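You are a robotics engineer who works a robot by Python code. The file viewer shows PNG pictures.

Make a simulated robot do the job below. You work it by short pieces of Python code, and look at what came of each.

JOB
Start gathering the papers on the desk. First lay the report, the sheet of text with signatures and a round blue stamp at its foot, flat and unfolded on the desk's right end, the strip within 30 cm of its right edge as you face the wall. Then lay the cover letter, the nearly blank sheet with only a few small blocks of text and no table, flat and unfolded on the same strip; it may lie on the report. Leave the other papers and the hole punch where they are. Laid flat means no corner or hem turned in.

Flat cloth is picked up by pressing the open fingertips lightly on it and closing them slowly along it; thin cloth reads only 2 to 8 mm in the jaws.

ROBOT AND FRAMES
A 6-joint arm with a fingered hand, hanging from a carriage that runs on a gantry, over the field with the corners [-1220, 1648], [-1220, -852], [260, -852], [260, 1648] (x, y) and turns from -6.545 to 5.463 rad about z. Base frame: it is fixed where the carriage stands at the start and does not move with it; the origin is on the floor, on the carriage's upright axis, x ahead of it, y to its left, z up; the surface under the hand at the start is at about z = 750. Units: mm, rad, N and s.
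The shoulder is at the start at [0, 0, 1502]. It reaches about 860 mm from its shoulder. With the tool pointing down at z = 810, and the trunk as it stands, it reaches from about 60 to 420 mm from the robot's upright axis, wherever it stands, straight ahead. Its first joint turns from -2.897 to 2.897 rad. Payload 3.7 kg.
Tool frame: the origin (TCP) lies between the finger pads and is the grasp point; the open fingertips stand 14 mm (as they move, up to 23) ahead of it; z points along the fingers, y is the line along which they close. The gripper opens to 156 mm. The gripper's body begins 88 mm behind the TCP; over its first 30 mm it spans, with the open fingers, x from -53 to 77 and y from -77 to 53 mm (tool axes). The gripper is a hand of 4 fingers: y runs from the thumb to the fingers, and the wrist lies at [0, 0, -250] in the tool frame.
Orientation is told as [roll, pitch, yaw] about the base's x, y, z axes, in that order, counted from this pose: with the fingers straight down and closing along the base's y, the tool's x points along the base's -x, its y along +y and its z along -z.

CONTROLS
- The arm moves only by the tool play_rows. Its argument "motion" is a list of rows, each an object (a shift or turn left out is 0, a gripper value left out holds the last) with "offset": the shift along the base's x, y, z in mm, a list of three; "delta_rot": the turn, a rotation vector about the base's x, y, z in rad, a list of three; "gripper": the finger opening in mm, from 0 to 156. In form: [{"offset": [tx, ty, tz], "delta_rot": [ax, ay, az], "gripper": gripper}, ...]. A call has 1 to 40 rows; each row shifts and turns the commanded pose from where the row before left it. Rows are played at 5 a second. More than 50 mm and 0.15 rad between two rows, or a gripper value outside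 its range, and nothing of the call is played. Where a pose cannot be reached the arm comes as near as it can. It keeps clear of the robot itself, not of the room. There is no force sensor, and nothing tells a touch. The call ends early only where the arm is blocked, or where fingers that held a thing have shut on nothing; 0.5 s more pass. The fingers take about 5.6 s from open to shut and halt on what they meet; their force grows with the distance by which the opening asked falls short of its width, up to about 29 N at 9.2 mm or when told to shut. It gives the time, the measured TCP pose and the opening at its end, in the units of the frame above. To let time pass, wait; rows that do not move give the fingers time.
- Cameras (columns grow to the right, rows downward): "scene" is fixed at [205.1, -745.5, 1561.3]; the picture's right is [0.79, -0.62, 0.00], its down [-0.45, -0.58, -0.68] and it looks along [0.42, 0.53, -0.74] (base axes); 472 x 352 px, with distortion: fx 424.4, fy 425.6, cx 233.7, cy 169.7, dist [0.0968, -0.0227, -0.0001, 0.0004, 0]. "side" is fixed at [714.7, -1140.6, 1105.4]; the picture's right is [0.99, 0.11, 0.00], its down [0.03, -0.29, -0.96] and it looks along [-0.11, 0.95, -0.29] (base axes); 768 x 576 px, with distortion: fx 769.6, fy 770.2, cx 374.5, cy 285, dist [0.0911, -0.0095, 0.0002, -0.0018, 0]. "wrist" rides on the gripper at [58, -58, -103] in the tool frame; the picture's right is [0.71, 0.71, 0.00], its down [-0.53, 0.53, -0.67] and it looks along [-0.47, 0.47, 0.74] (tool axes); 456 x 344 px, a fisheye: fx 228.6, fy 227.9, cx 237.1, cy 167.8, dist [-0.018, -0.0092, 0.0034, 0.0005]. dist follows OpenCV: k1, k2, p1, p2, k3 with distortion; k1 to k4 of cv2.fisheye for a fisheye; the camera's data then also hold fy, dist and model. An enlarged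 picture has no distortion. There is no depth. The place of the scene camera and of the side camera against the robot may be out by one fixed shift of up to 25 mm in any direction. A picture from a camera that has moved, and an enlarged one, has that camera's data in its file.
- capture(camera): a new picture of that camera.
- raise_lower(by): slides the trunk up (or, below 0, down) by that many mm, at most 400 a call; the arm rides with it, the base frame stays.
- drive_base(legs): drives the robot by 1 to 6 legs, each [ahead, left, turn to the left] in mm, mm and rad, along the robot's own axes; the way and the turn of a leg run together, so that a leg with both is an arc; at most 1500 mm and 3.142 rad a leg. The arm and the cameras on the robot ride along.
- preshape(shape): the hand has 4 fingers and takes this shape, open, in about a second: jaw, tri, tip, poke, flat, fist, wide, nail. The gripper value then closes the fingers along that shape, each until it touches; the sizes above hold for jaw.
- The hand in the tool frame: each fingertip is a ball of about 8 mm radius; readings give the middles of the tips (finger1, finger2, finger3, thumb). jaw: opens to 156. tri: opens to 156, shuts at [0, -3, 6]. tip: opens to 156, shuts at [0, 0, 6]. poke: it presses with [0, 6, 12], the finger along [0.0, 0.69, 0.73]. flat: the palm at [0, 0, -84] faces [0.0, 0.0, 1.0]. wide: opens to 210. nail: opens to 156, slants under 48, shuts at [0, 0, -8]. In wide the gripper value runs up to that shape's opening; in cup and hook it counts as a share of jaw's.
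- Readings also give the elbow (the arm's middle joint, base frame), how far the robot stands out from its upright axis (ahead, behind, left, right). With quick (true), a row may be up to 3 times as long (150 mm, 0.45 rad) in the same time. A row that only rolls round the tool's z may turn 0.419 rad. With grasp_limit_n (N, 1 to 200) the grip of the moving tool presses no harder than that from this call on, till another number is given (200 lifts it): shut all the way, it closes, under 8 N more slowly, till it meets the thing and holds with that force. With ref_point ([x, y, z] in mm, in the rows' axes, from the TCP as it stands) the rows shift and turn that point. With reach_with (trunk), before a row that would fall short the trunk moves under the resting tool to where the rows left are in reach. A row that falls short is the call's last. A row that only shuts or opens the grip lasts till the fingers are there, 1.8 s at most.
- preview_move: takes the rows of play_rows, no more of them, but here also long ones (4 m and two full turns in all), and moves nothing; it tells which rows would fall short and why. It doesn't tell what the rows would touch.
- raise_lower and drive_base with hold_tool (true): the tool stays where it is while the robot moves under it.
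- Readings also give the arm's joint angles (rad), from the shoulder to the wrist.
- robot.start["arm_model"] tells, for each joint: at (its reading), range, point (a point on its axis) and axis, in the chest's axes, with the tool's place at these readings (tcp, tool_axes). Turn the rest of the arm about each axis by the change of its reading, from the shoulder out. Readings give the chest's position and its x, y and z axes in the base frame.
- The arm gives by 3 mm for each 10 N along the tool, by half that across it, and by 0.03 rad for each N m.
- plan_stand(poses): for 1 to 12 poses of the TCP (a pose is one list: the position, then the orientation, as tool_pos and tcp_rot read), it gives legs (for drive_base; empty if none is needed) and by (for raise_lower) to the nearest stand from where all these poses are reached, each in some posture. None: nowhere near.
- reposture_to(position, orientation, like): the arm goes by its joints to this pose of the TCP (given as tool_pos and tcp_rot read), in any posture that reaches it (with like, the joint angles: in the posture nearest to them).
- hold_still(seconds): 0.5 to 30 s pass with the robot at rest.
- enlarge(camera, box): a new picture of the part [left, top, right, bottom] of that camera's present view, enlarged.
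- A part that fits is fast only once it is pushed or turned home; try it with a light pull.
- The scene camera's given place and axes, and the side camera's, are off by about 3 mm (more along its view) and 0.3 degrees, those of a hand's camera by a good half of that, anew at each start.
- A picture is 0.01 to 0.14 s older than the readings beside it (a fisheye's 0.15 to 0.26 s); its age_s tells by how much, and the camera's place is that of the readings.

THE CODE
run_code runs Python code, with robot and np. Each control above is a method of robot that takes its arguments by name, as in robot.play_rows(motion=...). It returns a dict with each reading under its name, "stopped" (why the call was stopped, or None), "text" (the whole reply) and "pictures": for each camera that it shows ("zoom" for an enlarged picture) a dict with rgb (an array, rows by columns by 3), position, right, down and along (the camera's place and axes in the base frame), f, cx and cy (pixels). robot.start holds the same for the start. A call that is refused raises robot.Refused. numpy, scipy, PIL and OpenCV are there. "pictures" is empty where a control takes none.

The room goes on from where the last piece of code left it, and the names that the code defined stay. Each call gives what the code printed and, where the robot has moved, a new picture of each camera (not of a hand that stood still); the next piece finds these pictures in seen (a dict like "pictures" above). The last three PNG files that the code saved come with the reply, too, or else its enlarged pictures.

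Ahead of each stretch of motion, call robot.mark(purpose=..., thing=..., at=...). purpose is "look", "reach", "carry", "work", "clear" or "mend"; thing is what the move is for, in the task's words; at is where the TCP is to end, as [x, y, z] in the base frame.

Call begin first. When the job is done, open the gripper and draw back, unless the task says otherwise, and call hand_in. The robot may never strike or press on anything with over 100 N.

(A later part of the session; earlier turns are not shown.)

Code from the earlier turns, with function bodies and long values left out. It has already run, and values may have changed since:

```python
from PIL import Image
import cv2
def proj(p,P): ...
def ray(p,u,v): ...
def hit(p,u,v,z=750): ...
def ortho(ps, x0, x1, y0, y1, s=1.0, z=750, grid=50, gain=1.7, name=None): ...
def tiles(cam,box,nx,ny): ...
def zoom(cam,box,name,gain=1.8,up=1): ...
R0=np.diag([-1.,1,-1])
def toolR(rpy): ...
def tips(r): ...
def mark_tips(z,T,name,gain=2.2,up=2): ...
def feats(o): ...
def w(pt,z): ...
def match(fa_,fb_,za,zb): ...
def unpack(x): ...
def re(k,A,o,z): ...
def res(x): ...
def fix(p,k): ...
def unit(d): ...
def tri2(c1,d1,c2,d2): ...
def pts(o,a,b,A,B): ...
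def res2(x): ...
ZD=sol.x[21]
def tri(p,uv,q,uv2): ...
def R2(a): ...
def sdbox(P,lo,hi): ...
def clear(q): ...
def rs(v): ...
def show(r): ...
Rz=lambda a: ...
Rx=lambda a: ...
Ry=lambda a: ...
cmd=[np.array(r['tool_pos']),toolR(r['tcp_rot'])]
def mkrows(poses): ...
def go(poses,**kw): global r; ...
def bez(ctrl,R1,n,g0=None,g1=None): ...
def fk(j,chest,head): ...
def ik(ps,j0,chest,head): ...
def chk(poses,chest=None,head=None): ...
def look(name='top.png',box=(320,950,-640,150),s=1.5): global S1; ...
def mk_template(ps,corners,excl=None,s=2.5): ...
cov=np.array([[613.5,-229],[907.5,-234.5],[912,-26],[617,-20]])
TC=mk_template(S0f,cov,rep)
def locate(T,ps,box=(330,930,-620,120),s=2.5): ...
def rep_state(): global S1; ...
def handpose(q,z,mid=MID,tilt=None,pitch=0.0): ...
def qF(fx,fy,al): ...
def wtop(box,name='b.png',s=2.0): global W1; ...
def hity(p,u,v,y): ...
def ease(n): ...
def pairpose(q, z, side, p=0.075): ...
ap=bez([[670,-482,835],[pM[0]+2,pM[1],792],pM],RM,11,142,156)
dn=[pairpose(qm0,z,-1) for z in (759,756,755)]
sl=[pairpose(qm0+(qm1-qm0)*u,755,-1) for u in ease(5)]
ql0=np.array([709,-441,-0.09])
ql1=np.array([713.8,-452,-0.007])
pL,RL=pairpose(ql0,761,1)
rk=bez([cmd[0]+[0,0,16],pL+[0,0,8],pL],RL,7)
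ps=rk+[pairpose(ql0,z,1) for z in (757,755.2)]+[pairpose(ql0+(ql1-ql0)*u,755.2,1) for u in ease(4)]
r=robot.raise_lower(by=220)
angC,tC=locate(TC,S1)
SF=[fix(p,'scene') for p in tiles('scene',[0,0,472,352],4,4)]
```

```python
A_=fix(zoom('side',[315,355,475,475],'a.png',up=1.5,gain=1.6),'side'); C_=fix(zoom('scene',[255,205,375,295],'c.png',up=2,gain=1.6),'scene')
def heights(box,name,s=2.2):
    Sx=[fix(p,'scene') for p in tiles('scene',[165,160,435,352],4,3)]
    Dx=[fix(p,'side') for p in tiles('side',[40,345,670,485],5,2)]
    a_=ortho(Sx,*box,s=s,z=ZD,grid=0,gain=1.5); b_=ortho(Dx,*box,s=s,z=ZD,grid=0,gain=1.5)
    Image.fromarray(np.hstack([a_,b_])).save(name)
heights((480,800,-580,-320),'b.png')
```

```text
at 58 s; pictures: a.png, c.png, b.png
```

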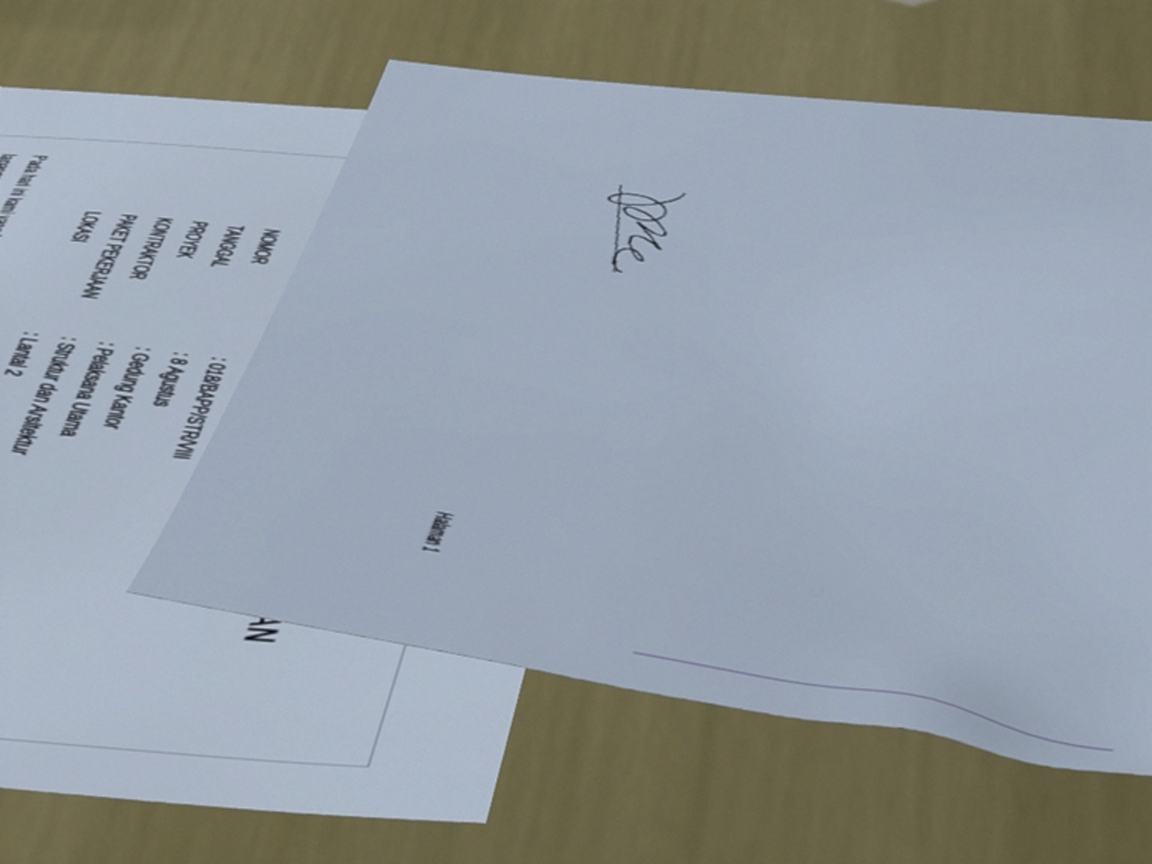

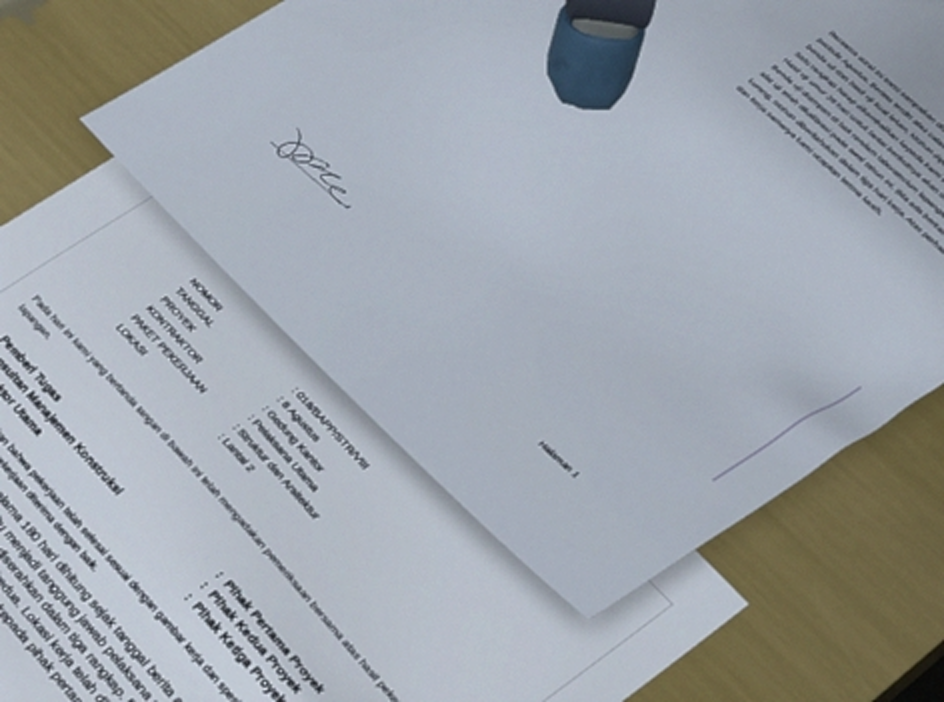

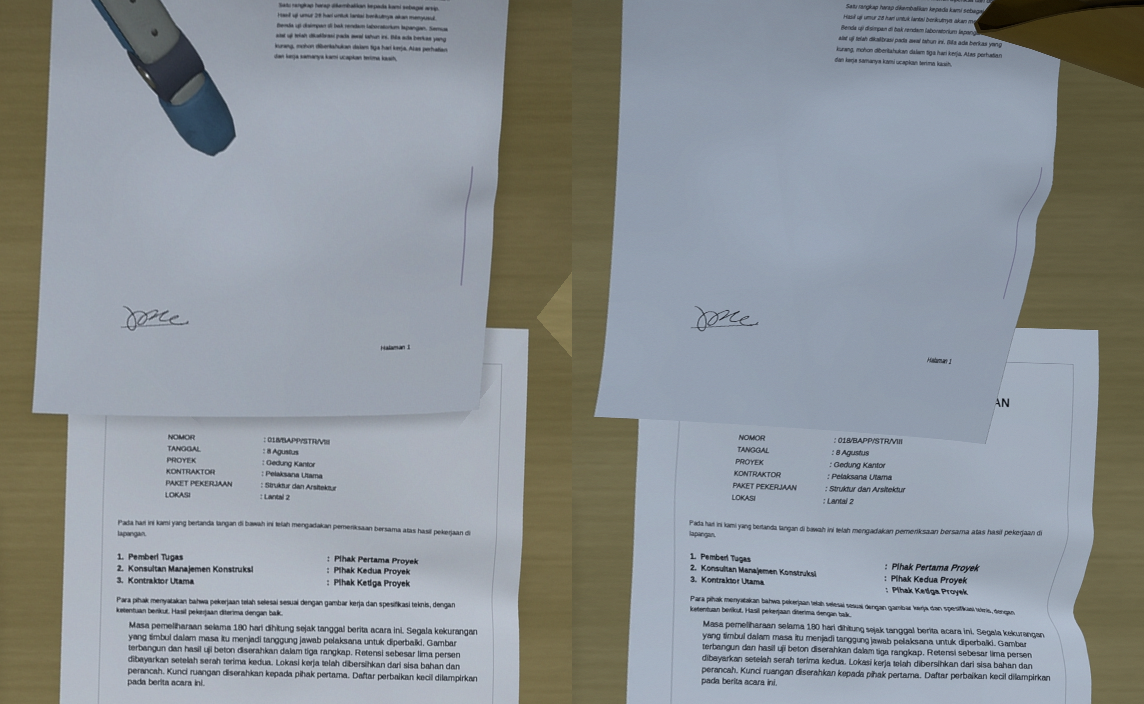

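```python
print('BR',tri(A_,(128/1.5,592/1.5),C_,(592/2,618/2)))
print('BL',tri(A_,(389/1.5,60/1.5),C_,(80/2,118/2)))
print('Halaman',tri(A_,(436/1.5,532/1.5),C_,(558/2,459/2)))
print('line low',tri(A_,(633/1.5,652/1.5),C_,(713/2,480/2)),'line high',tri(A_,(1113/1.5,750/1.5),C_,(861/2,387/2)))
print('sig',tri(A_,(615/1.5,272/1.5),C_,(348/2,207/2)))
print('report TR',tri(A_,(486/1.5,823/1.5),C_,(748/2,604/2)))
r=robot.hold_still(seconds=2)
A_=fix(zoom('side',[315,355,475,475],'a.png',up=1.5,gain=1.6),'side')
z=robot.enlarge(camera='scene',box=[255,160,430,295])['pictures']['zoom']
g=cv2.GaussianBlur(cv2.cvtColor(ortho(fix(z,'scene'),580,920,-580,-320,s=2.6,z=ZD,grid=0,gain=1),cv2.COLOR_RGB2GRAY).astype(np.float32),(0,0),2.5)
m=np.median(g[400:700,150:500]); Image.fromarray(np.clip((g-m)*12+128,0,255).astype(np.uint8)).save('b.png')
```

```text
BR (array([ 605. , -543.1,  773.2]), -0.2)
BL (array([ 611.6, -335.9,  756.3]), -0.0)
Halaman (array([ 637.8, -502. ,  761.8]), 0.1)
line low (array([ 665.5, -532. ,  762.7]), 0.1) line high (array([ 724.1, -535. ,  754.7]), 0.3)
sig (array([ 653.1, -405.7,  754.5]), -0.2)
report TR (array([ 650.3, -560.2,  754.5]), 0.4)
at 60 s; pictures: scene, wrist, side, a.png, b.png
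```

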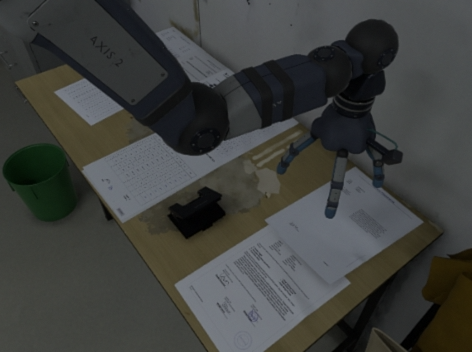

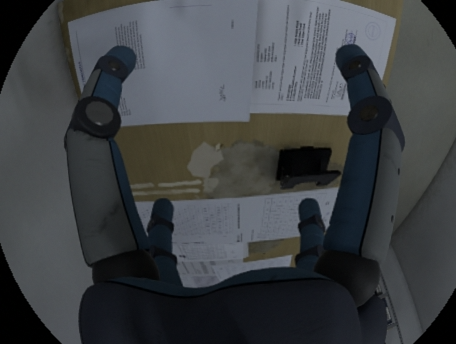

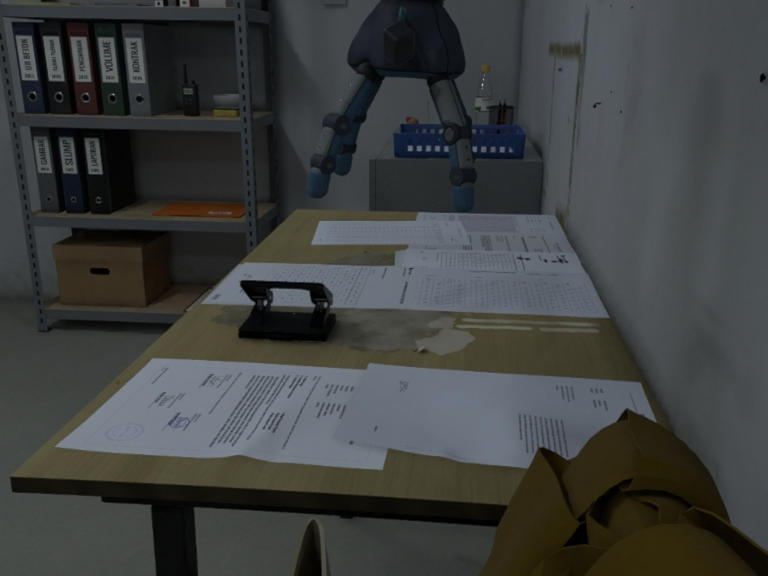

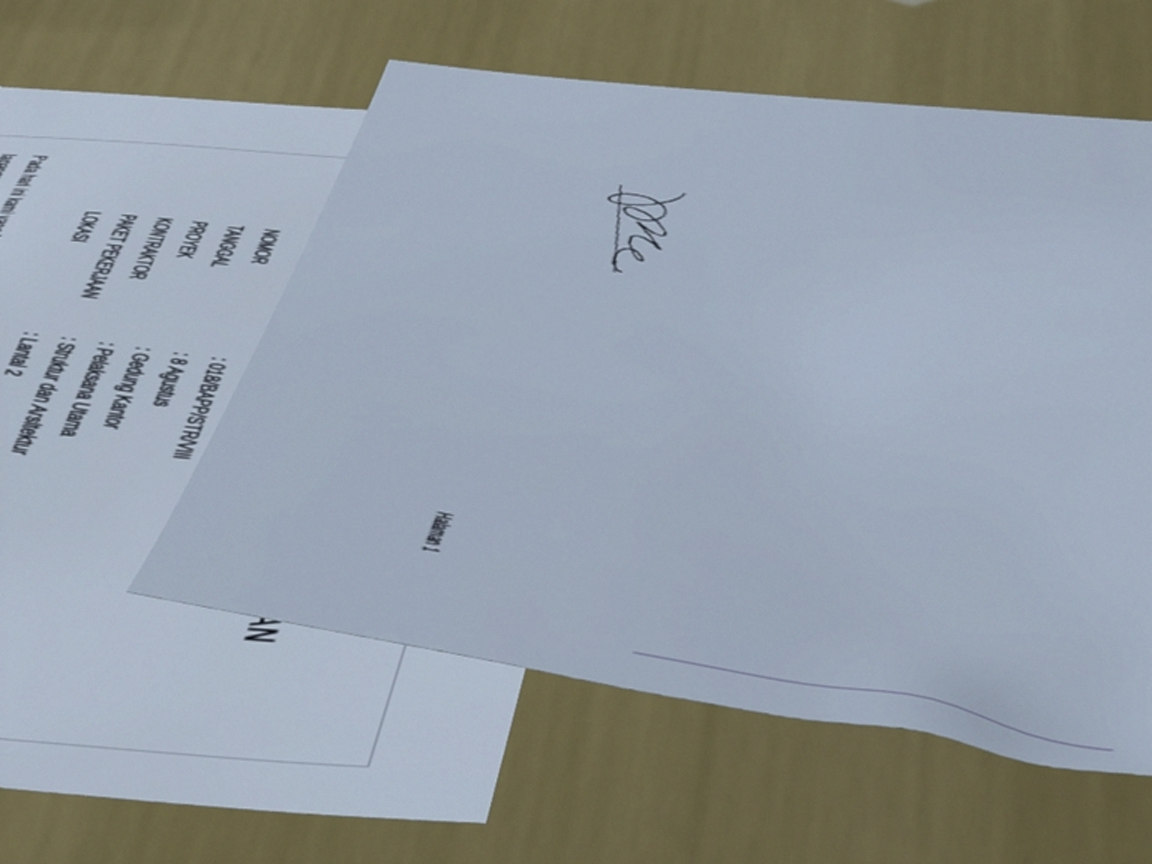

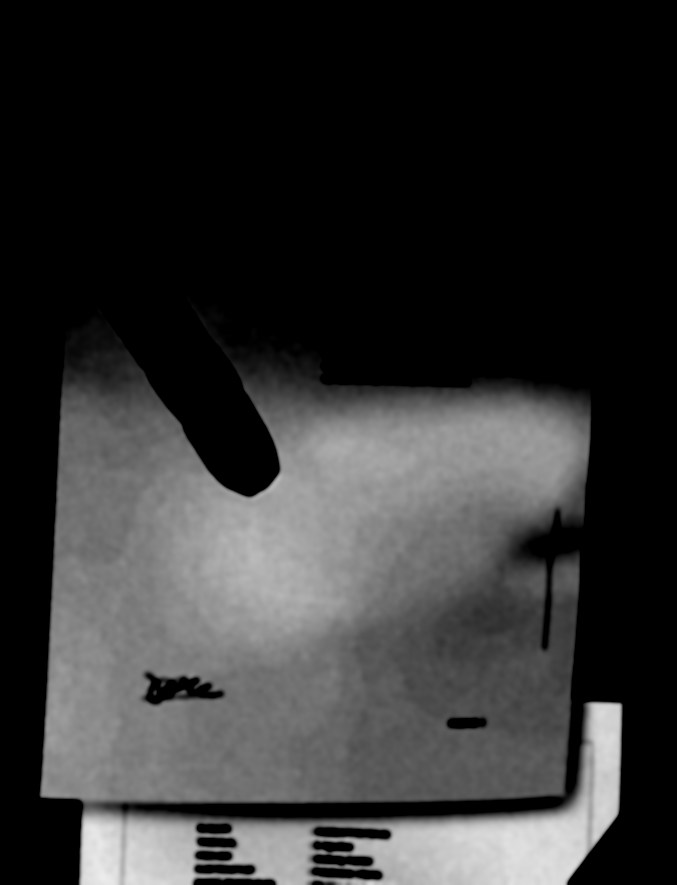

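```python
robot.mark(purpose='mend',thing='the cover letter',at=[645,-503,766])
cmd[0]=cmd[0]+[0,0,220]
RP=Rz(0.75)@R0; pP=np.array([645,-503,987.])
ps=[p[:2]+(66,) for p in bez([pP],RP,5)]
chk(ps[-1:]); chk([(np.array([645,-503,z]),RP) for z in (789,775,765.)],chest=[250.4,-357.8,1501-198])
go(ps,grasp_limit_n=10)
r=robot.raise_lower(by=-198); show(r); cmd[0]=cmd[0]+[0,0,-198]
zoom('side',[305,345,485,480],'a.png',gain=1.6);
```

```text
0 [ 645. -503.  987.] [ 1.25  0.37  0.    1.48 -0.   -1.85 -2.67] 0.0 
0 [ 645 -503  789] [ 1.25  0.37  0.    1.48 -0.   -1.85 -2.67] 0.0 
1 [ 645 -503  775] [ 1.25  0.37  0.    1.44 -0.   -1.8  -2.67] 0.0 
2 [ 645. -503.  765.] [ 1.25  0.36  0.    1.4  -0.   -1.77 -2.67] 0.0 
{'stopped': None, 'clock': 61.7, 'tool_pos': [646.9, -503.2, 986.1], 'tcp_rot': [0.002, 0.005, 0.751], 'gripper_width': 90.5, 'fingertips': [[49.5, 0.5, 6.8], [-0.1, 48.1, 5.6], [-47.4, 1.0, 5.5], [0.2, -55.5, 5.7]], 'joint angles': [1.25, 0.377, 0.0, 1.47, -0.014, -1.85, -2.66], 'robot x, y, heading': [247.0, -358.6, 0.897], 'chest position': [250.4, -357.8, 1501.1]}
[[ 610.3 -536.6  979.5]
 [ 614.1 -468.   980.6]
 [ 680.8 -470.1  980.4]
 [ 684.6 -543.9  980.3]]
cmd [ 645. -503.  987.] err [ 1.9 -0.2 -0.9] [-0.0019  0.005   0.001 ] wall 1.3
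{'stopped': None, 'clock': 64.6, 'tool_pos': [646.5, -502.9, 789.7], 'tcp_rot': [0.001, 0.005, 0.751], 'gripper_width': 65.6, 'fingertips': [[41.2, -0.2, 6.9], [0.1, 40.9, 5.4], [-39.6, -0.1, 5.0], [0.0, -41.0, 6.1]], 'joint angles': [1.25, 0.375, 0.0, 1.473, -0.016, -1.852, -2.658], 'robot x, y, heading': [247.0, -358.6, 0.897], 'chest position': [250.4, -357.9, 1302.5]}
[[ 616.5 -531.2  783. ]
 [ 618.5 -473.1  784.3]
 [ 675.5 -476.   784.5]
 [ 674.5 -532.9  783.6]]
at 65 s; pictures: scene, wrist, side, a.png
```

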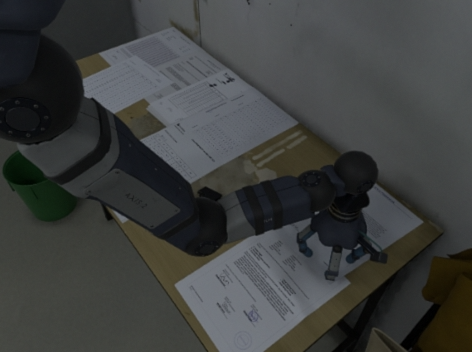

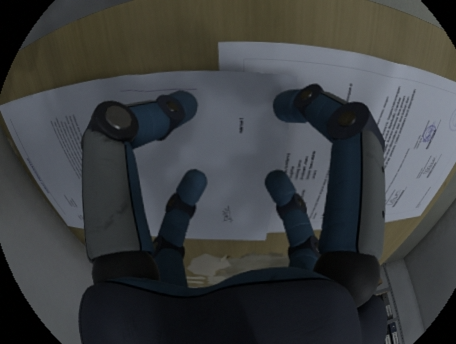

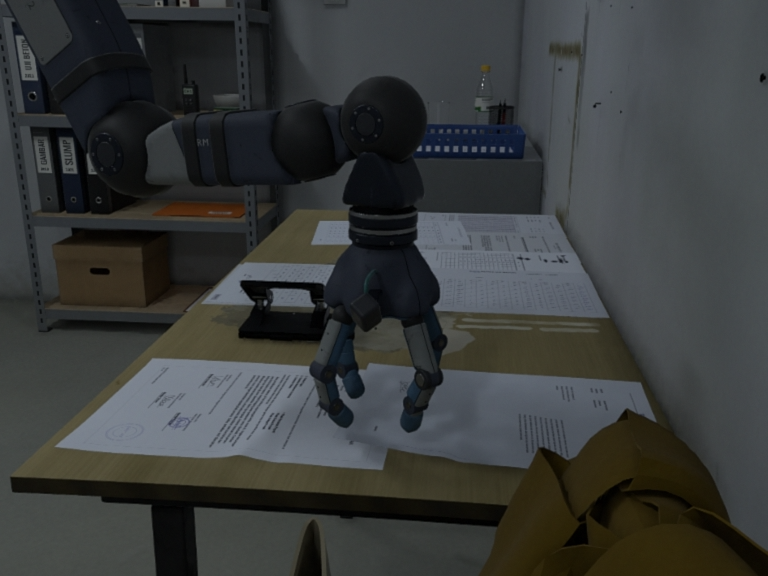

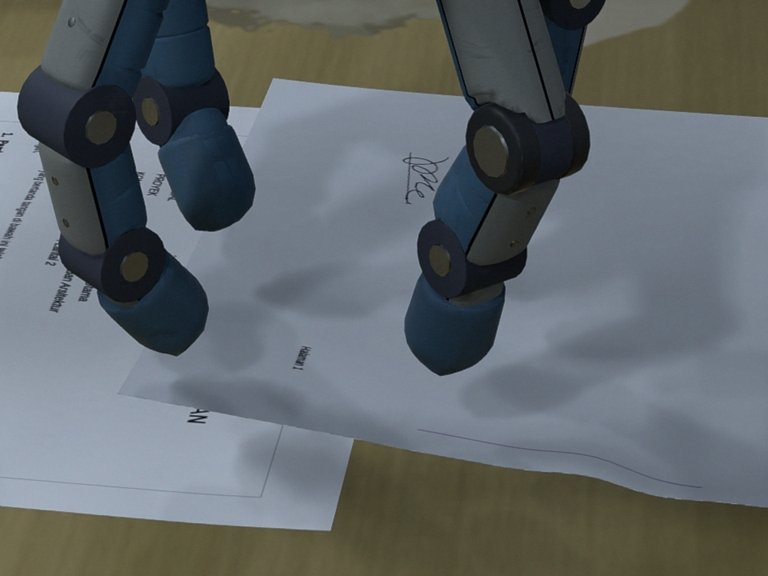

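```python
go([(np.array([644.5,-503,z]),RP) for z in (785,779,773,768.5,766,765.)],grasp_limit_n=1)
zoom('side',[305,345,485,480],'a.png',gain=1.6,up=1.4);
```

```text
{'stopped': None, 'clock': 66.2, 'tool_pos': [646.4, -502.5, 765.4], 'tcp_rot': [0.002, 0.005, 0.751], 'gripper_width': 65.9, 'fingertips': [[41.2, -0.2, 6.9], [0.1, 40.9, 5.4], [-39.6, -0.1, 5.0], [0.0, -41.0, 6.1]], 'joint angles': [1.251, 0.367, 0.0, 1.401, -0.019, -1.77, -2.656], 'robot x, y, heading': [247.0, -358.6, 0.897], 'chest position': [250.4, -357.9, 1302.6]}
[[ 616.4 -530.8  758.7]
 [ 618.4 -472.7  760.1]
 [ 675.4 -475.6  760.2]
 [ 674.3 -532.5  759.2]]
cmd [ 644.5 -503.   765. ] err [1.9 0.5 0.4] [-0.0019  0.005   0.001 ] wall 4.9
at 66 s; pictures: scene, wrist, side, a.png
```

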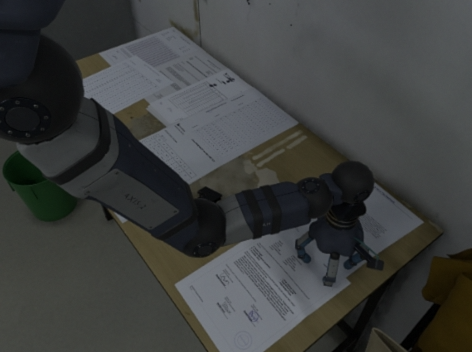

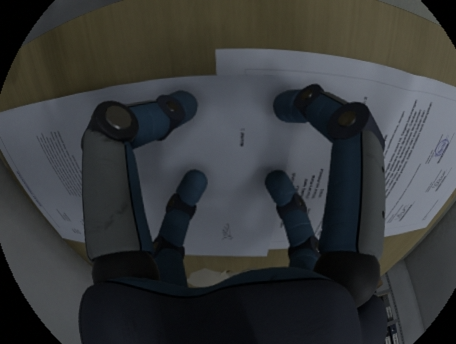

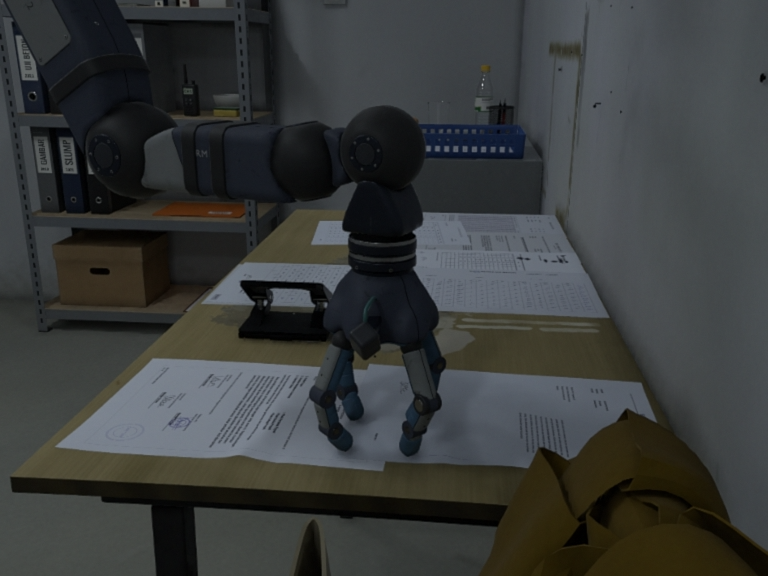

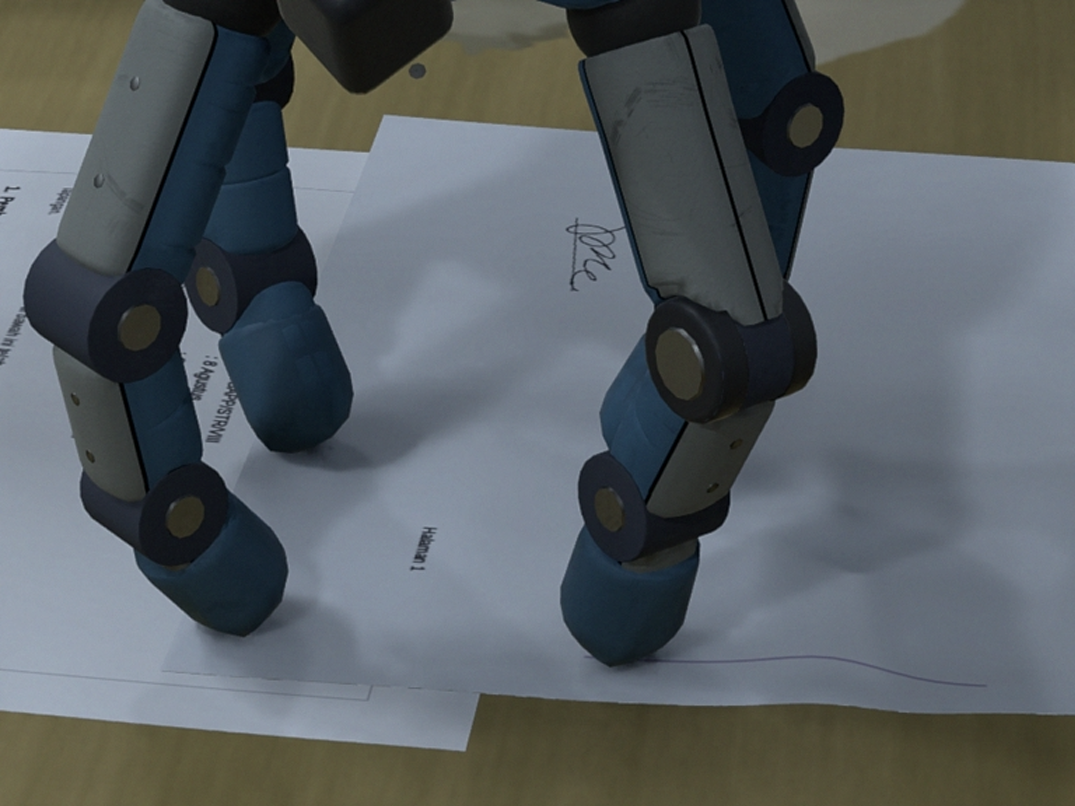

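```python
robot.mark(purpose='clear',thing='the cover letter',at=[645,-503,805])
go([(np.array([644.5,-503,z]),RP) for z in (766,768,771.5,777,785,794,801,805.)])
A_=fix(zoom('side',[315,355,475,475],'a.png',up=1.5,gain=1.6),'side'); C_=fix(zoom('scene',[255,205,375,295],'c.png',up=2,gain=1.6),'scene')
```

```text
{'stopped': None, 'clock': 68.1, 'tool_pos': [645.3, -502.8, 805.0], 'tcp_rot': [0.001, 0.005, 0.751], 'gripper_width': 66.2, 'fingertips': [[41.2, -0.2, 6.9], [0.1, 40.9, 5.4], [-41.5, -0.6, 5.9], [0.0, -41.0, 6.1]], 'joint angles': [1.25, 0.38, 0.0, 1.524, -0.014, -1.906, -2.66], 'robot x, y, heading': [247.0, -358.6, 0.897], 'chest position': [250.4, -357.9, 1302.6]}
[[ 615.3 -531.1  798.3]
 [ 617.3 -473.   799.6]
 [ 676.  -474.9  798.9]
 [ 673.3 -532.8  798.9]]
cmd [ 644.5 -503.   805. ] err [0.8 0.2 0. ] [-0.0027  0.0043  0.001 ] wall 5.5
at 68 s; pictures: scene, wrist, side, a.png, c.png
```

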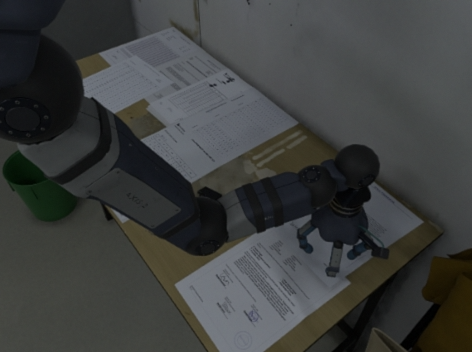

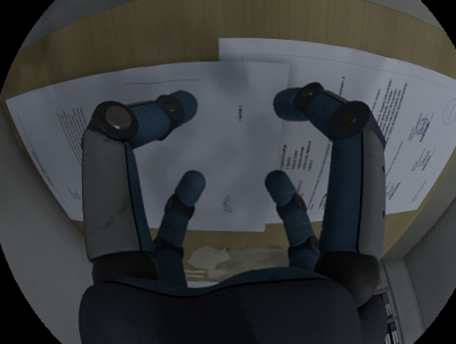

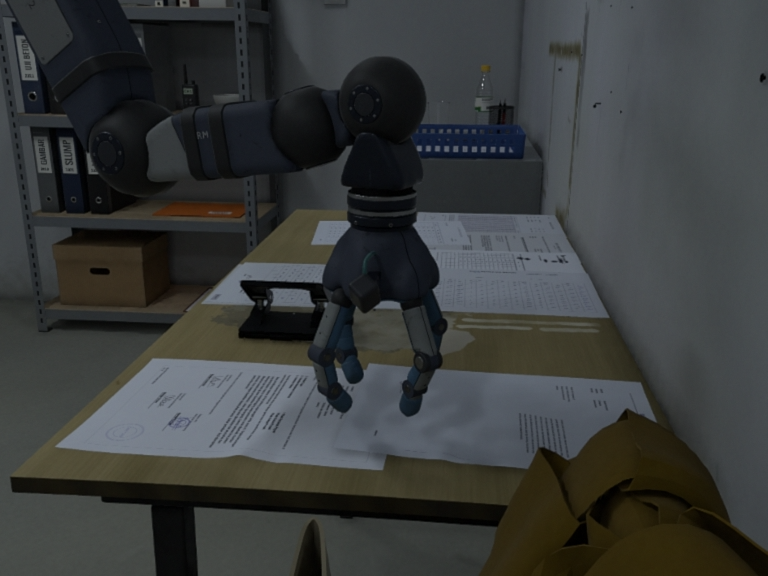

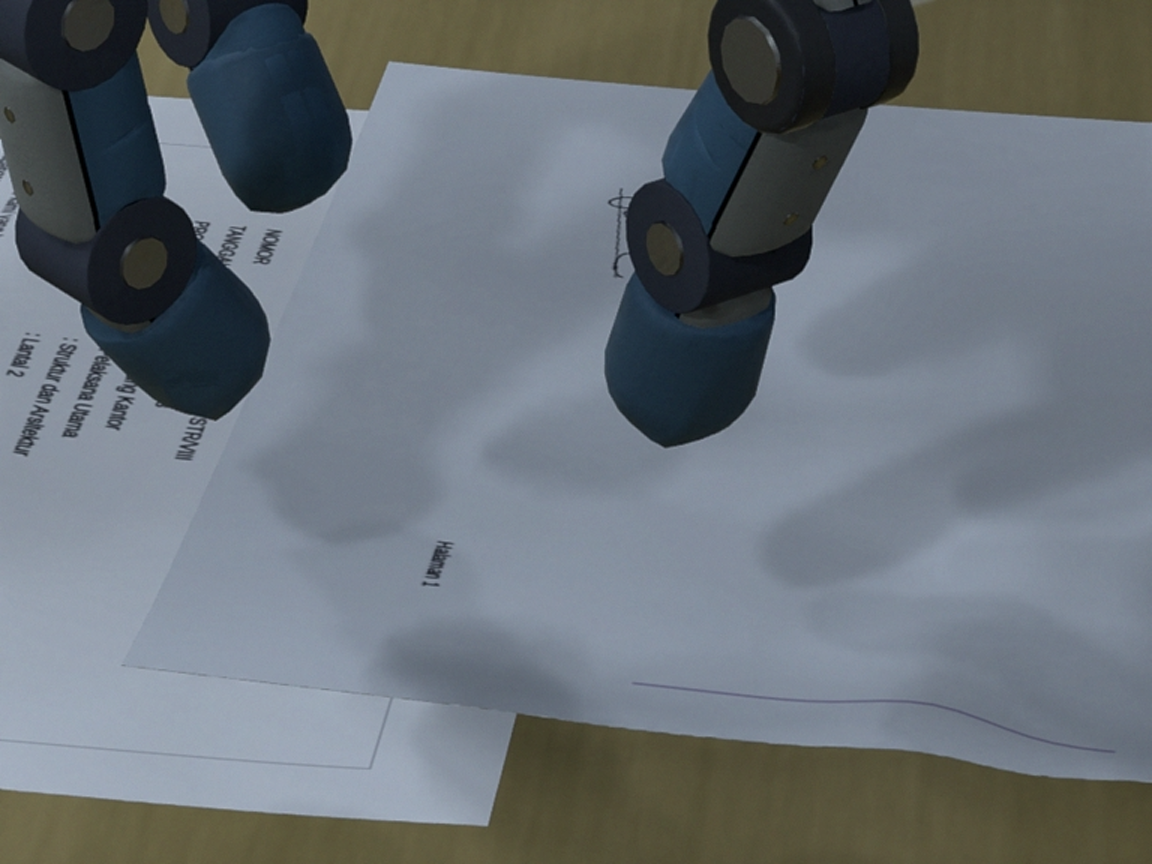

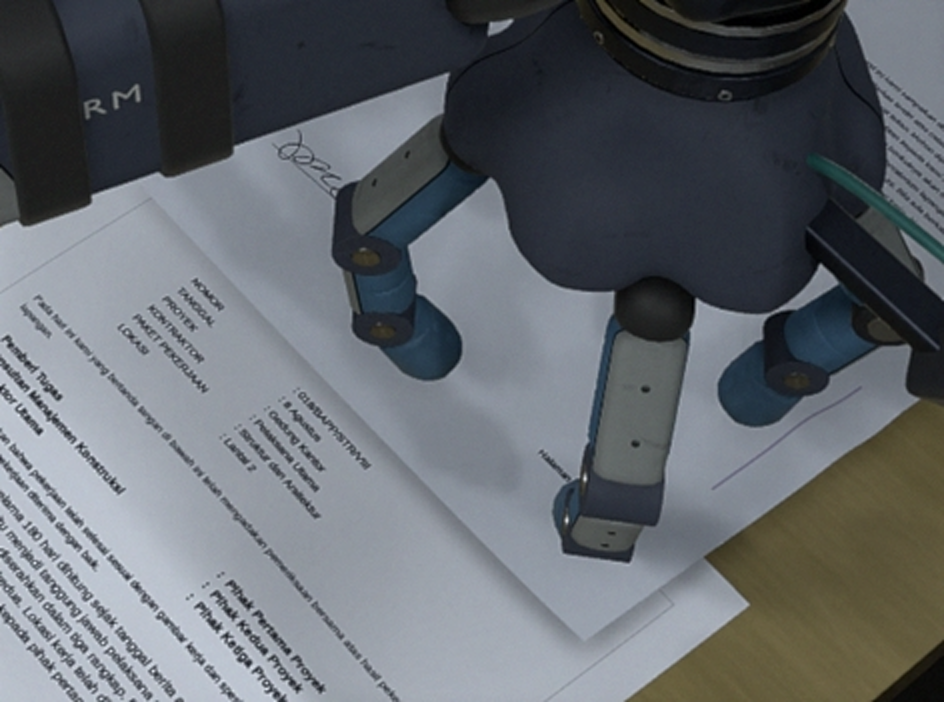

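```python
print('BR',tri(A_,(122/1.5,665/1.5),C_,(584/2,640/2)))
r=robot.hold_still(seconds=3)
A_=fix(zoom('side',[315,355,475,475],'a.png',up=1.5,gain=1.6),'side'); C_=fix(zoom('scene',[255,205,375,295],'c.png',up=2,gain=1.6),'scene')
```

```text
BR (array([ 604. , -543.5,  763.4]), 0.1)
at 71 s; pictures: scene, wrist, side, a.png, c.png
```

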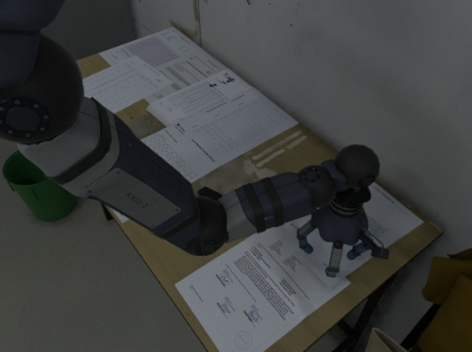

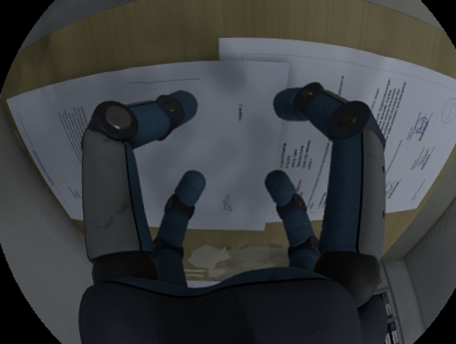

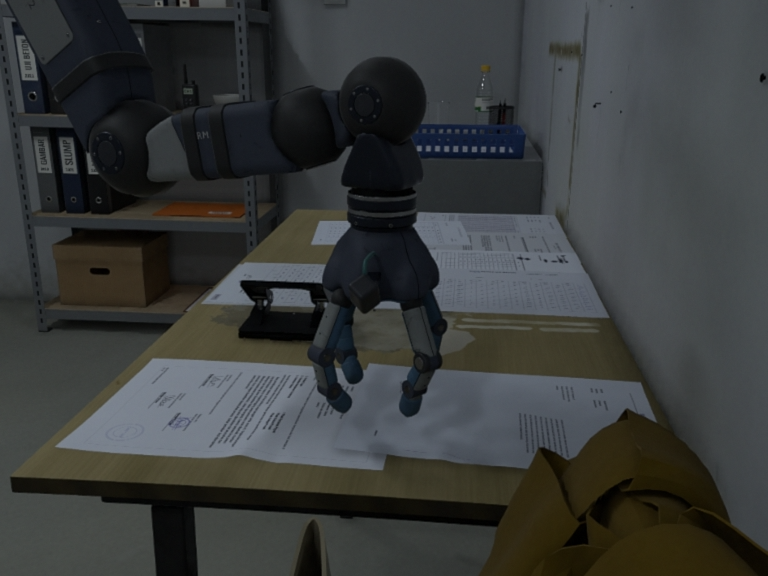

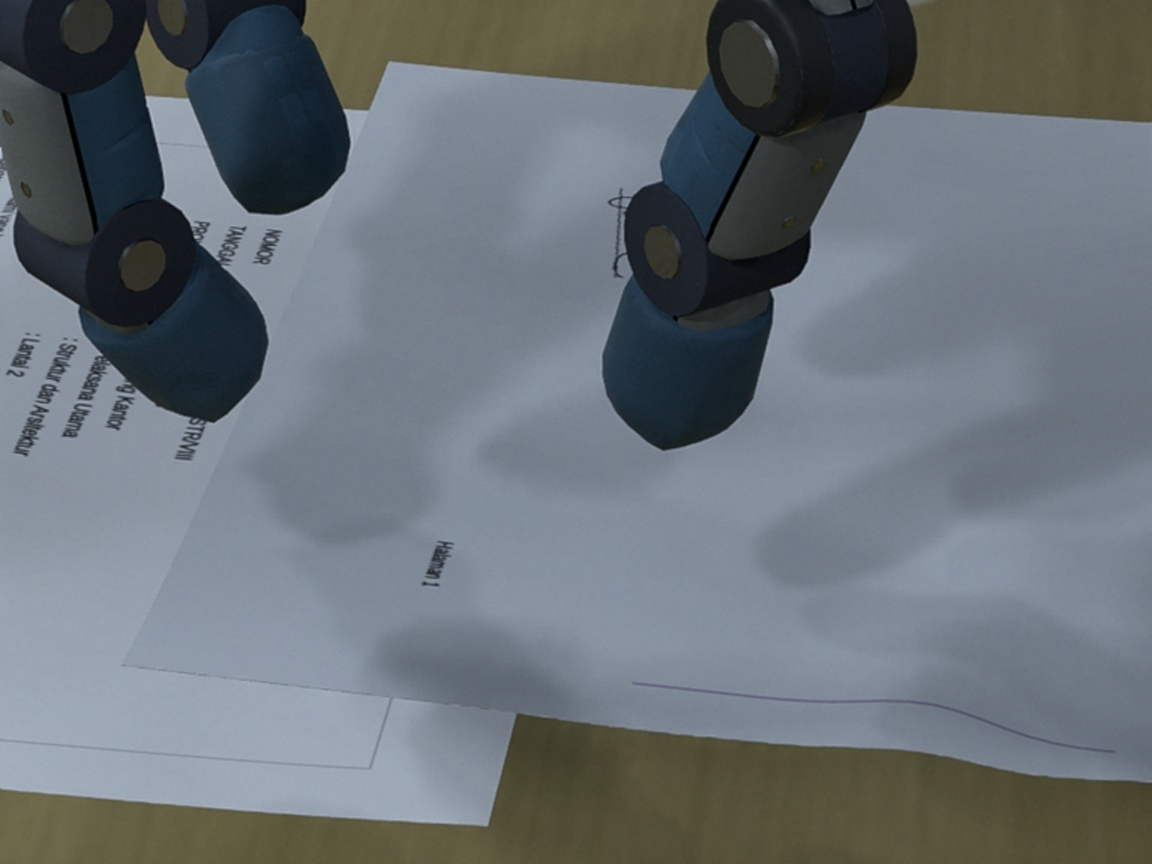

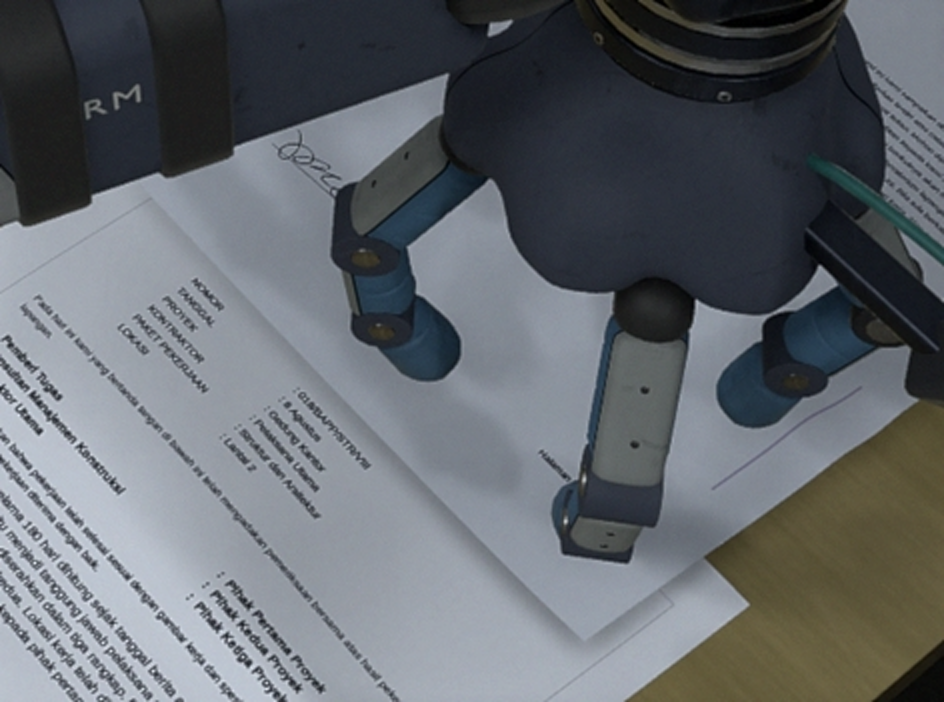

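```python
robot.mark(purpose='mend',thing='the cover letter',at=[645,-502,762])
go([(np.array([645,-502,z]),RP,71) for z in (801,792,781,772,766,763.3,762.2,762.2)])
zoom('side',[305,345,485,480],'b.png',gain=1.6,up=1.4)
robot.mark(purpose='clear',thing='the cover letter',at=[645,-502,805])
go([(np.array([645,-502,z]),RP) for z in (763.5,765.5,768,771.5,777,785,794,801,805.)])
A_=fix(zoom('side',[315,355,475,475],'a.png',up=1.5,gain=1.6),'side'); C_=fix(zoom('scene',[255,205,375,295],'c.png',up=2,gain=1.6),'scene')
```

```text
{'stopped': None, 'clock': 72.8, 'tool_pos': [645.0, -502.5, 765.1], 'tcp_rot': [0.002, 0.005, 0.751], 'gripper_width': 71.3, 'fingertips': [[44.4, 0.6, 6.2], [-0.1, 43.3, 5.2], [-42.6, -0.3, 6.0], [-0.2, -43.4, 6.0]], 'joint angles': [1.248, 0.37, 0.0, 1.395, -0.019, -1.768, -2.653], 'robot x, y, heading': [246.9, -358.6, 0.897], 'chest position': [250.6, -358.0, 1302.7]}
[[ 612.1 -532.4  759.1]
 [ 615.5 -470.8  760. ]
 [ 676.3 -473.7  758.9]
 [ 674.7 -534.1  759. ]]
cmd [ 645.  -502.   762.2] err [ 0.  -0.5  2.9] [-0.0019  0.005   0.001 ] wall 4.1
{'stopped': None, 'clock': 75.0, 'tool_pos': [645.5, -502.9, 805.4], 'tcp_rot': [0.001, 0.005, 0.751], 'gripper_width': 69.8, 'fingertips': [[43.6, -0.7, 7.1], [-0.1, 44.1, 6.9], [-42.3, -0.1, 6.9], [-0.2, -43.4, 6.0]], 'joint angles': [1.248, 0.384, 0.0, 1.522, -0.014, -1.908, -2.658], 'robot x, y, heading': [247.0, -358.6, 0.897], 'chest position': [250.4, -357.9, 1302.6]}
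[[ 614.1 -533.2  798.5]
 [ 615.5 -470.6  798.5]
 [ 676.5 -474.1  798.3]
 [ 675.2 -534.5  799.4]]
cmd [ 645. -502.  805.] err [ 0.5 -0.9  0.4] [-0.0027  0.0043  0.001 ] wall 6.4
at 75 s; pictures: scene, wrist, side, b.png, a.png, c.png
```

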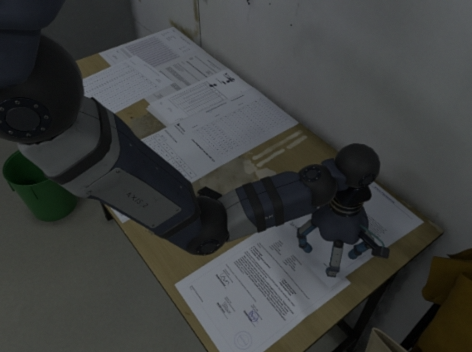

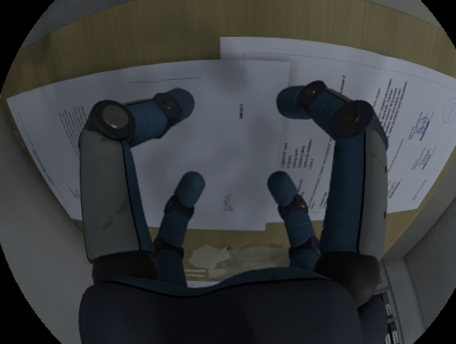

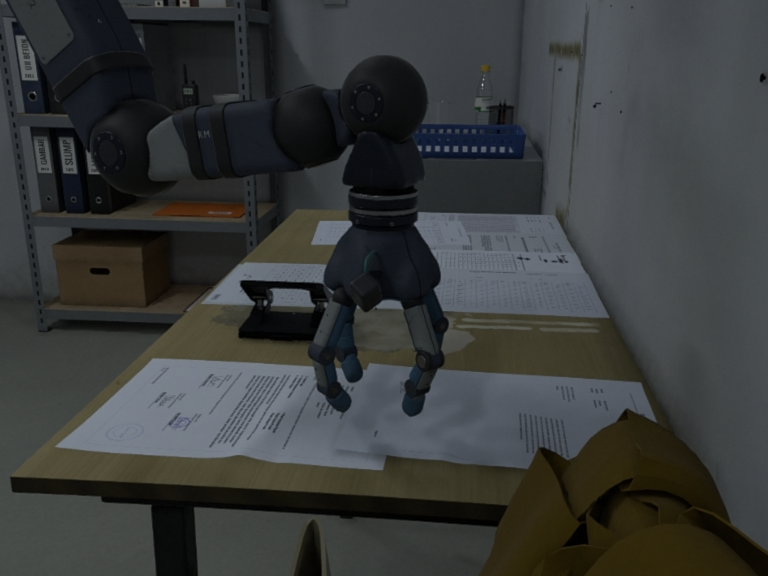

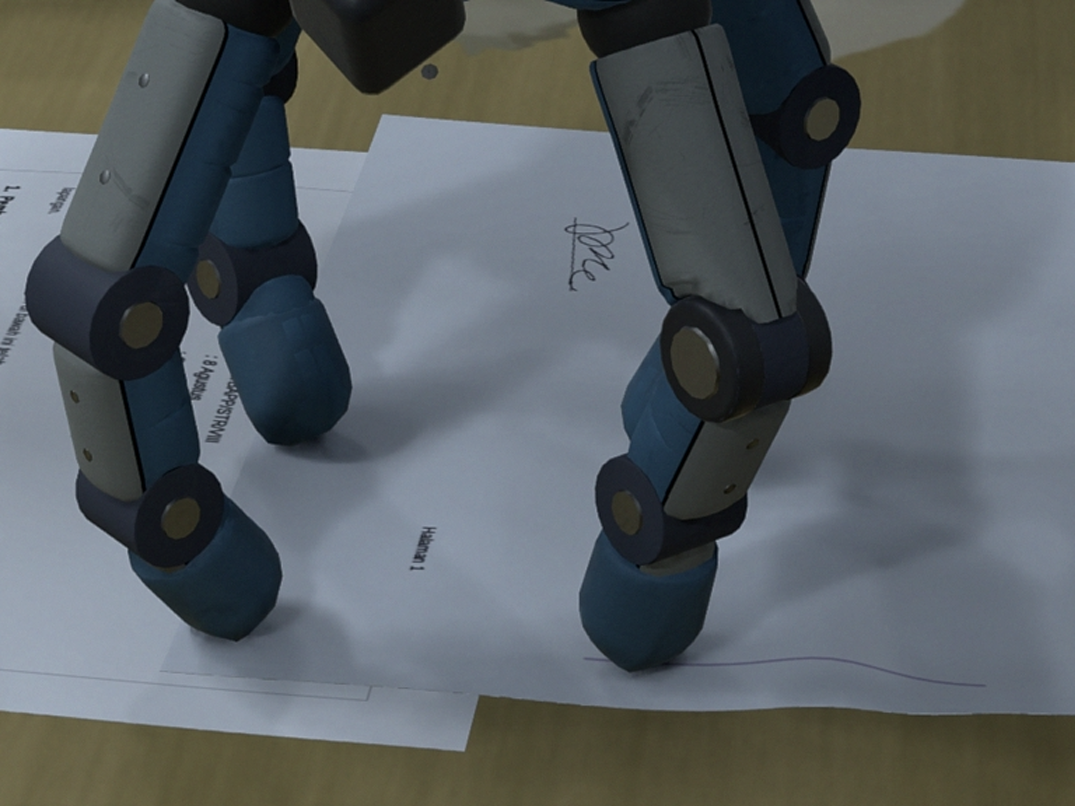

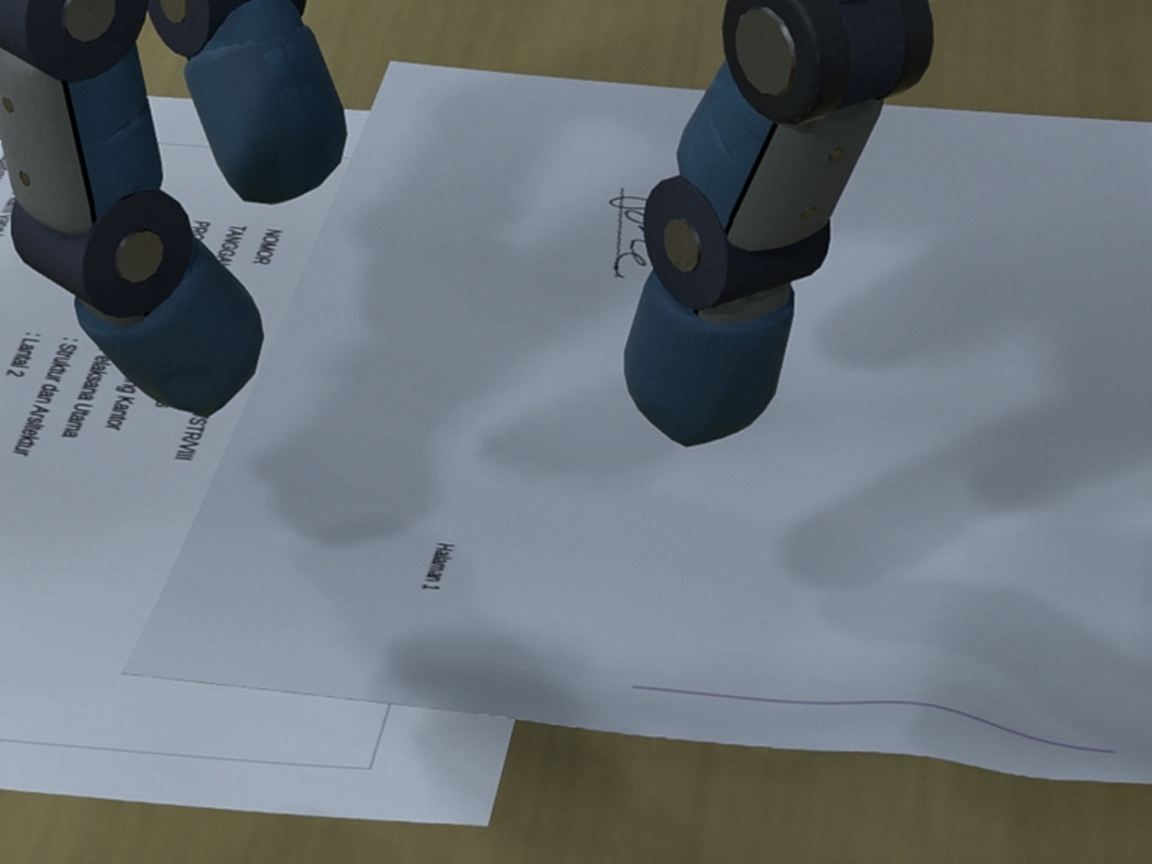

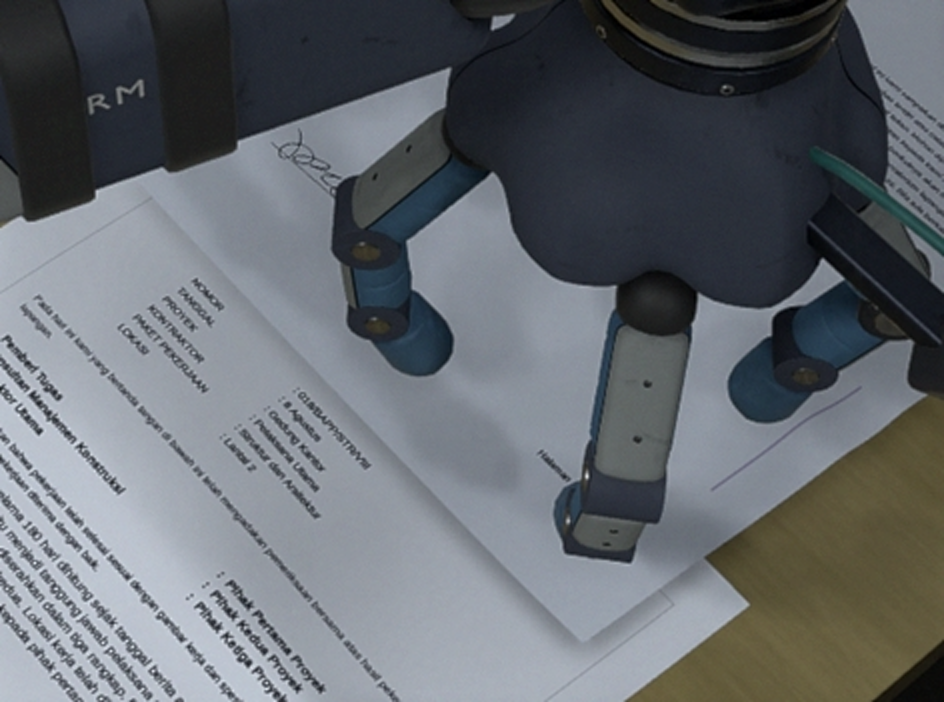

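```python
robot.mark(purpose='clear',thing='the cover letter',at=[645,-502,1005])
go([(np.array([645,-502,z]),RP,156) for z in (810,818,825.)],grasp_limit_n=200)
r=robot.raise_lower(by=180); show(r)
ang,t_=rep_state()
angC,tC=locate(TC,S1); print('letter',(cov@R2(angC).T+tC).round(1).tolist())
ortho(S1,320,950,-640,150,s=1.5,z=ZD,name='top.png')
A_=fix(zoom('side',[315,355,475,475],'a.png',up=1.5,gain=1.6),'side')
print(hity(A_,122/1.5,674/1.5,-543.5))
now=robot.capture(camera='side')['pictures']['side']['rgb']
Image.fromarray(np.clip(np.vstack([robot.start['pictures']['side']['rgb'][190:520],now[190:520]])*1.7,0,255).astype(np.uint8)).save('b.png')
```

```text
{'stopped': None, 'clock': 76.1, 'tool_pos': [647.0, -503.1, 826.2], 'tcp_rot': [0.001, 0.005, 0.751], 'gripper_width': 115.7, 'fingertips': [[67.8, -0.4, 6.8], [0.0, 68.4, 7.0], [-67.9, 0.4, 6.8], [0.7, -68.6, 5.8]], 'joint angles': [1.248, 0.398, 0.0, 1.574, -0.012, -1.976, -2.662], 'robot x, y, heading': [247.0, -358.6, 0.897], 'chest position': [250.3, -357.9, 1302.6]}
[[ 597.7 -549.7  819.7]
 [ 600.3 -453.1  819.3]
 [ 696.3 -456.5  819.1]
 [ 693.3 -553.7  820.3]]
cmd [ 645. -502.  825.] err [ 2.  -1.1  1.2] [-0.0027  0.0043  0.001 ] wall 0.9
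{'stopped': None, 'clock': 79.0, 'tool_pos': [645.4, -502.8, 1004.1], 'tcp_rot': [0.002, 0.005, 0.751], 'gripper_width': 156.2, 'fingertips': [[85.6, 0.1, 5.8], [-0.1, 86.2, 6.0], [-85.8, -0.2, 6.9], [-0.3, -86.1, 5.8]], 'joint angles': [1.248, 0.396, 0.0, 1.574, -0.012, -1.976, -2.662], 'robot x, y, heading': [247.0, -358.6, 0.897], 'chest position': [249.7, -358.6, 1483.1]}
[[ 582.7 -561.1  998.7]
 [ 586.6 -439.7  998.3]
 [ 708.2 -444.4  996.8]
 [ 704.3 -565.5  998.1]]
inliers 578 scale 1.0005 ang -0.045
corners [[357.3, -551.8], [652.3, -560.0], [658.7, -350.1], [362.7, -343.3]]
tips on sheet (start coords) [[613.6, -185.7], [735.3, -184.7]]
inliers 122 scale 0.9725 ang -0.029
letter [[603.1, -542.0], [896.8, -556.1], [907.4, -347.8], [612.7, -333.2]]
[ 604.05784921 -543.5         762.17014165]
at 79 s; pictures: scene, wrist, side, top.png, a.png, b.png
```

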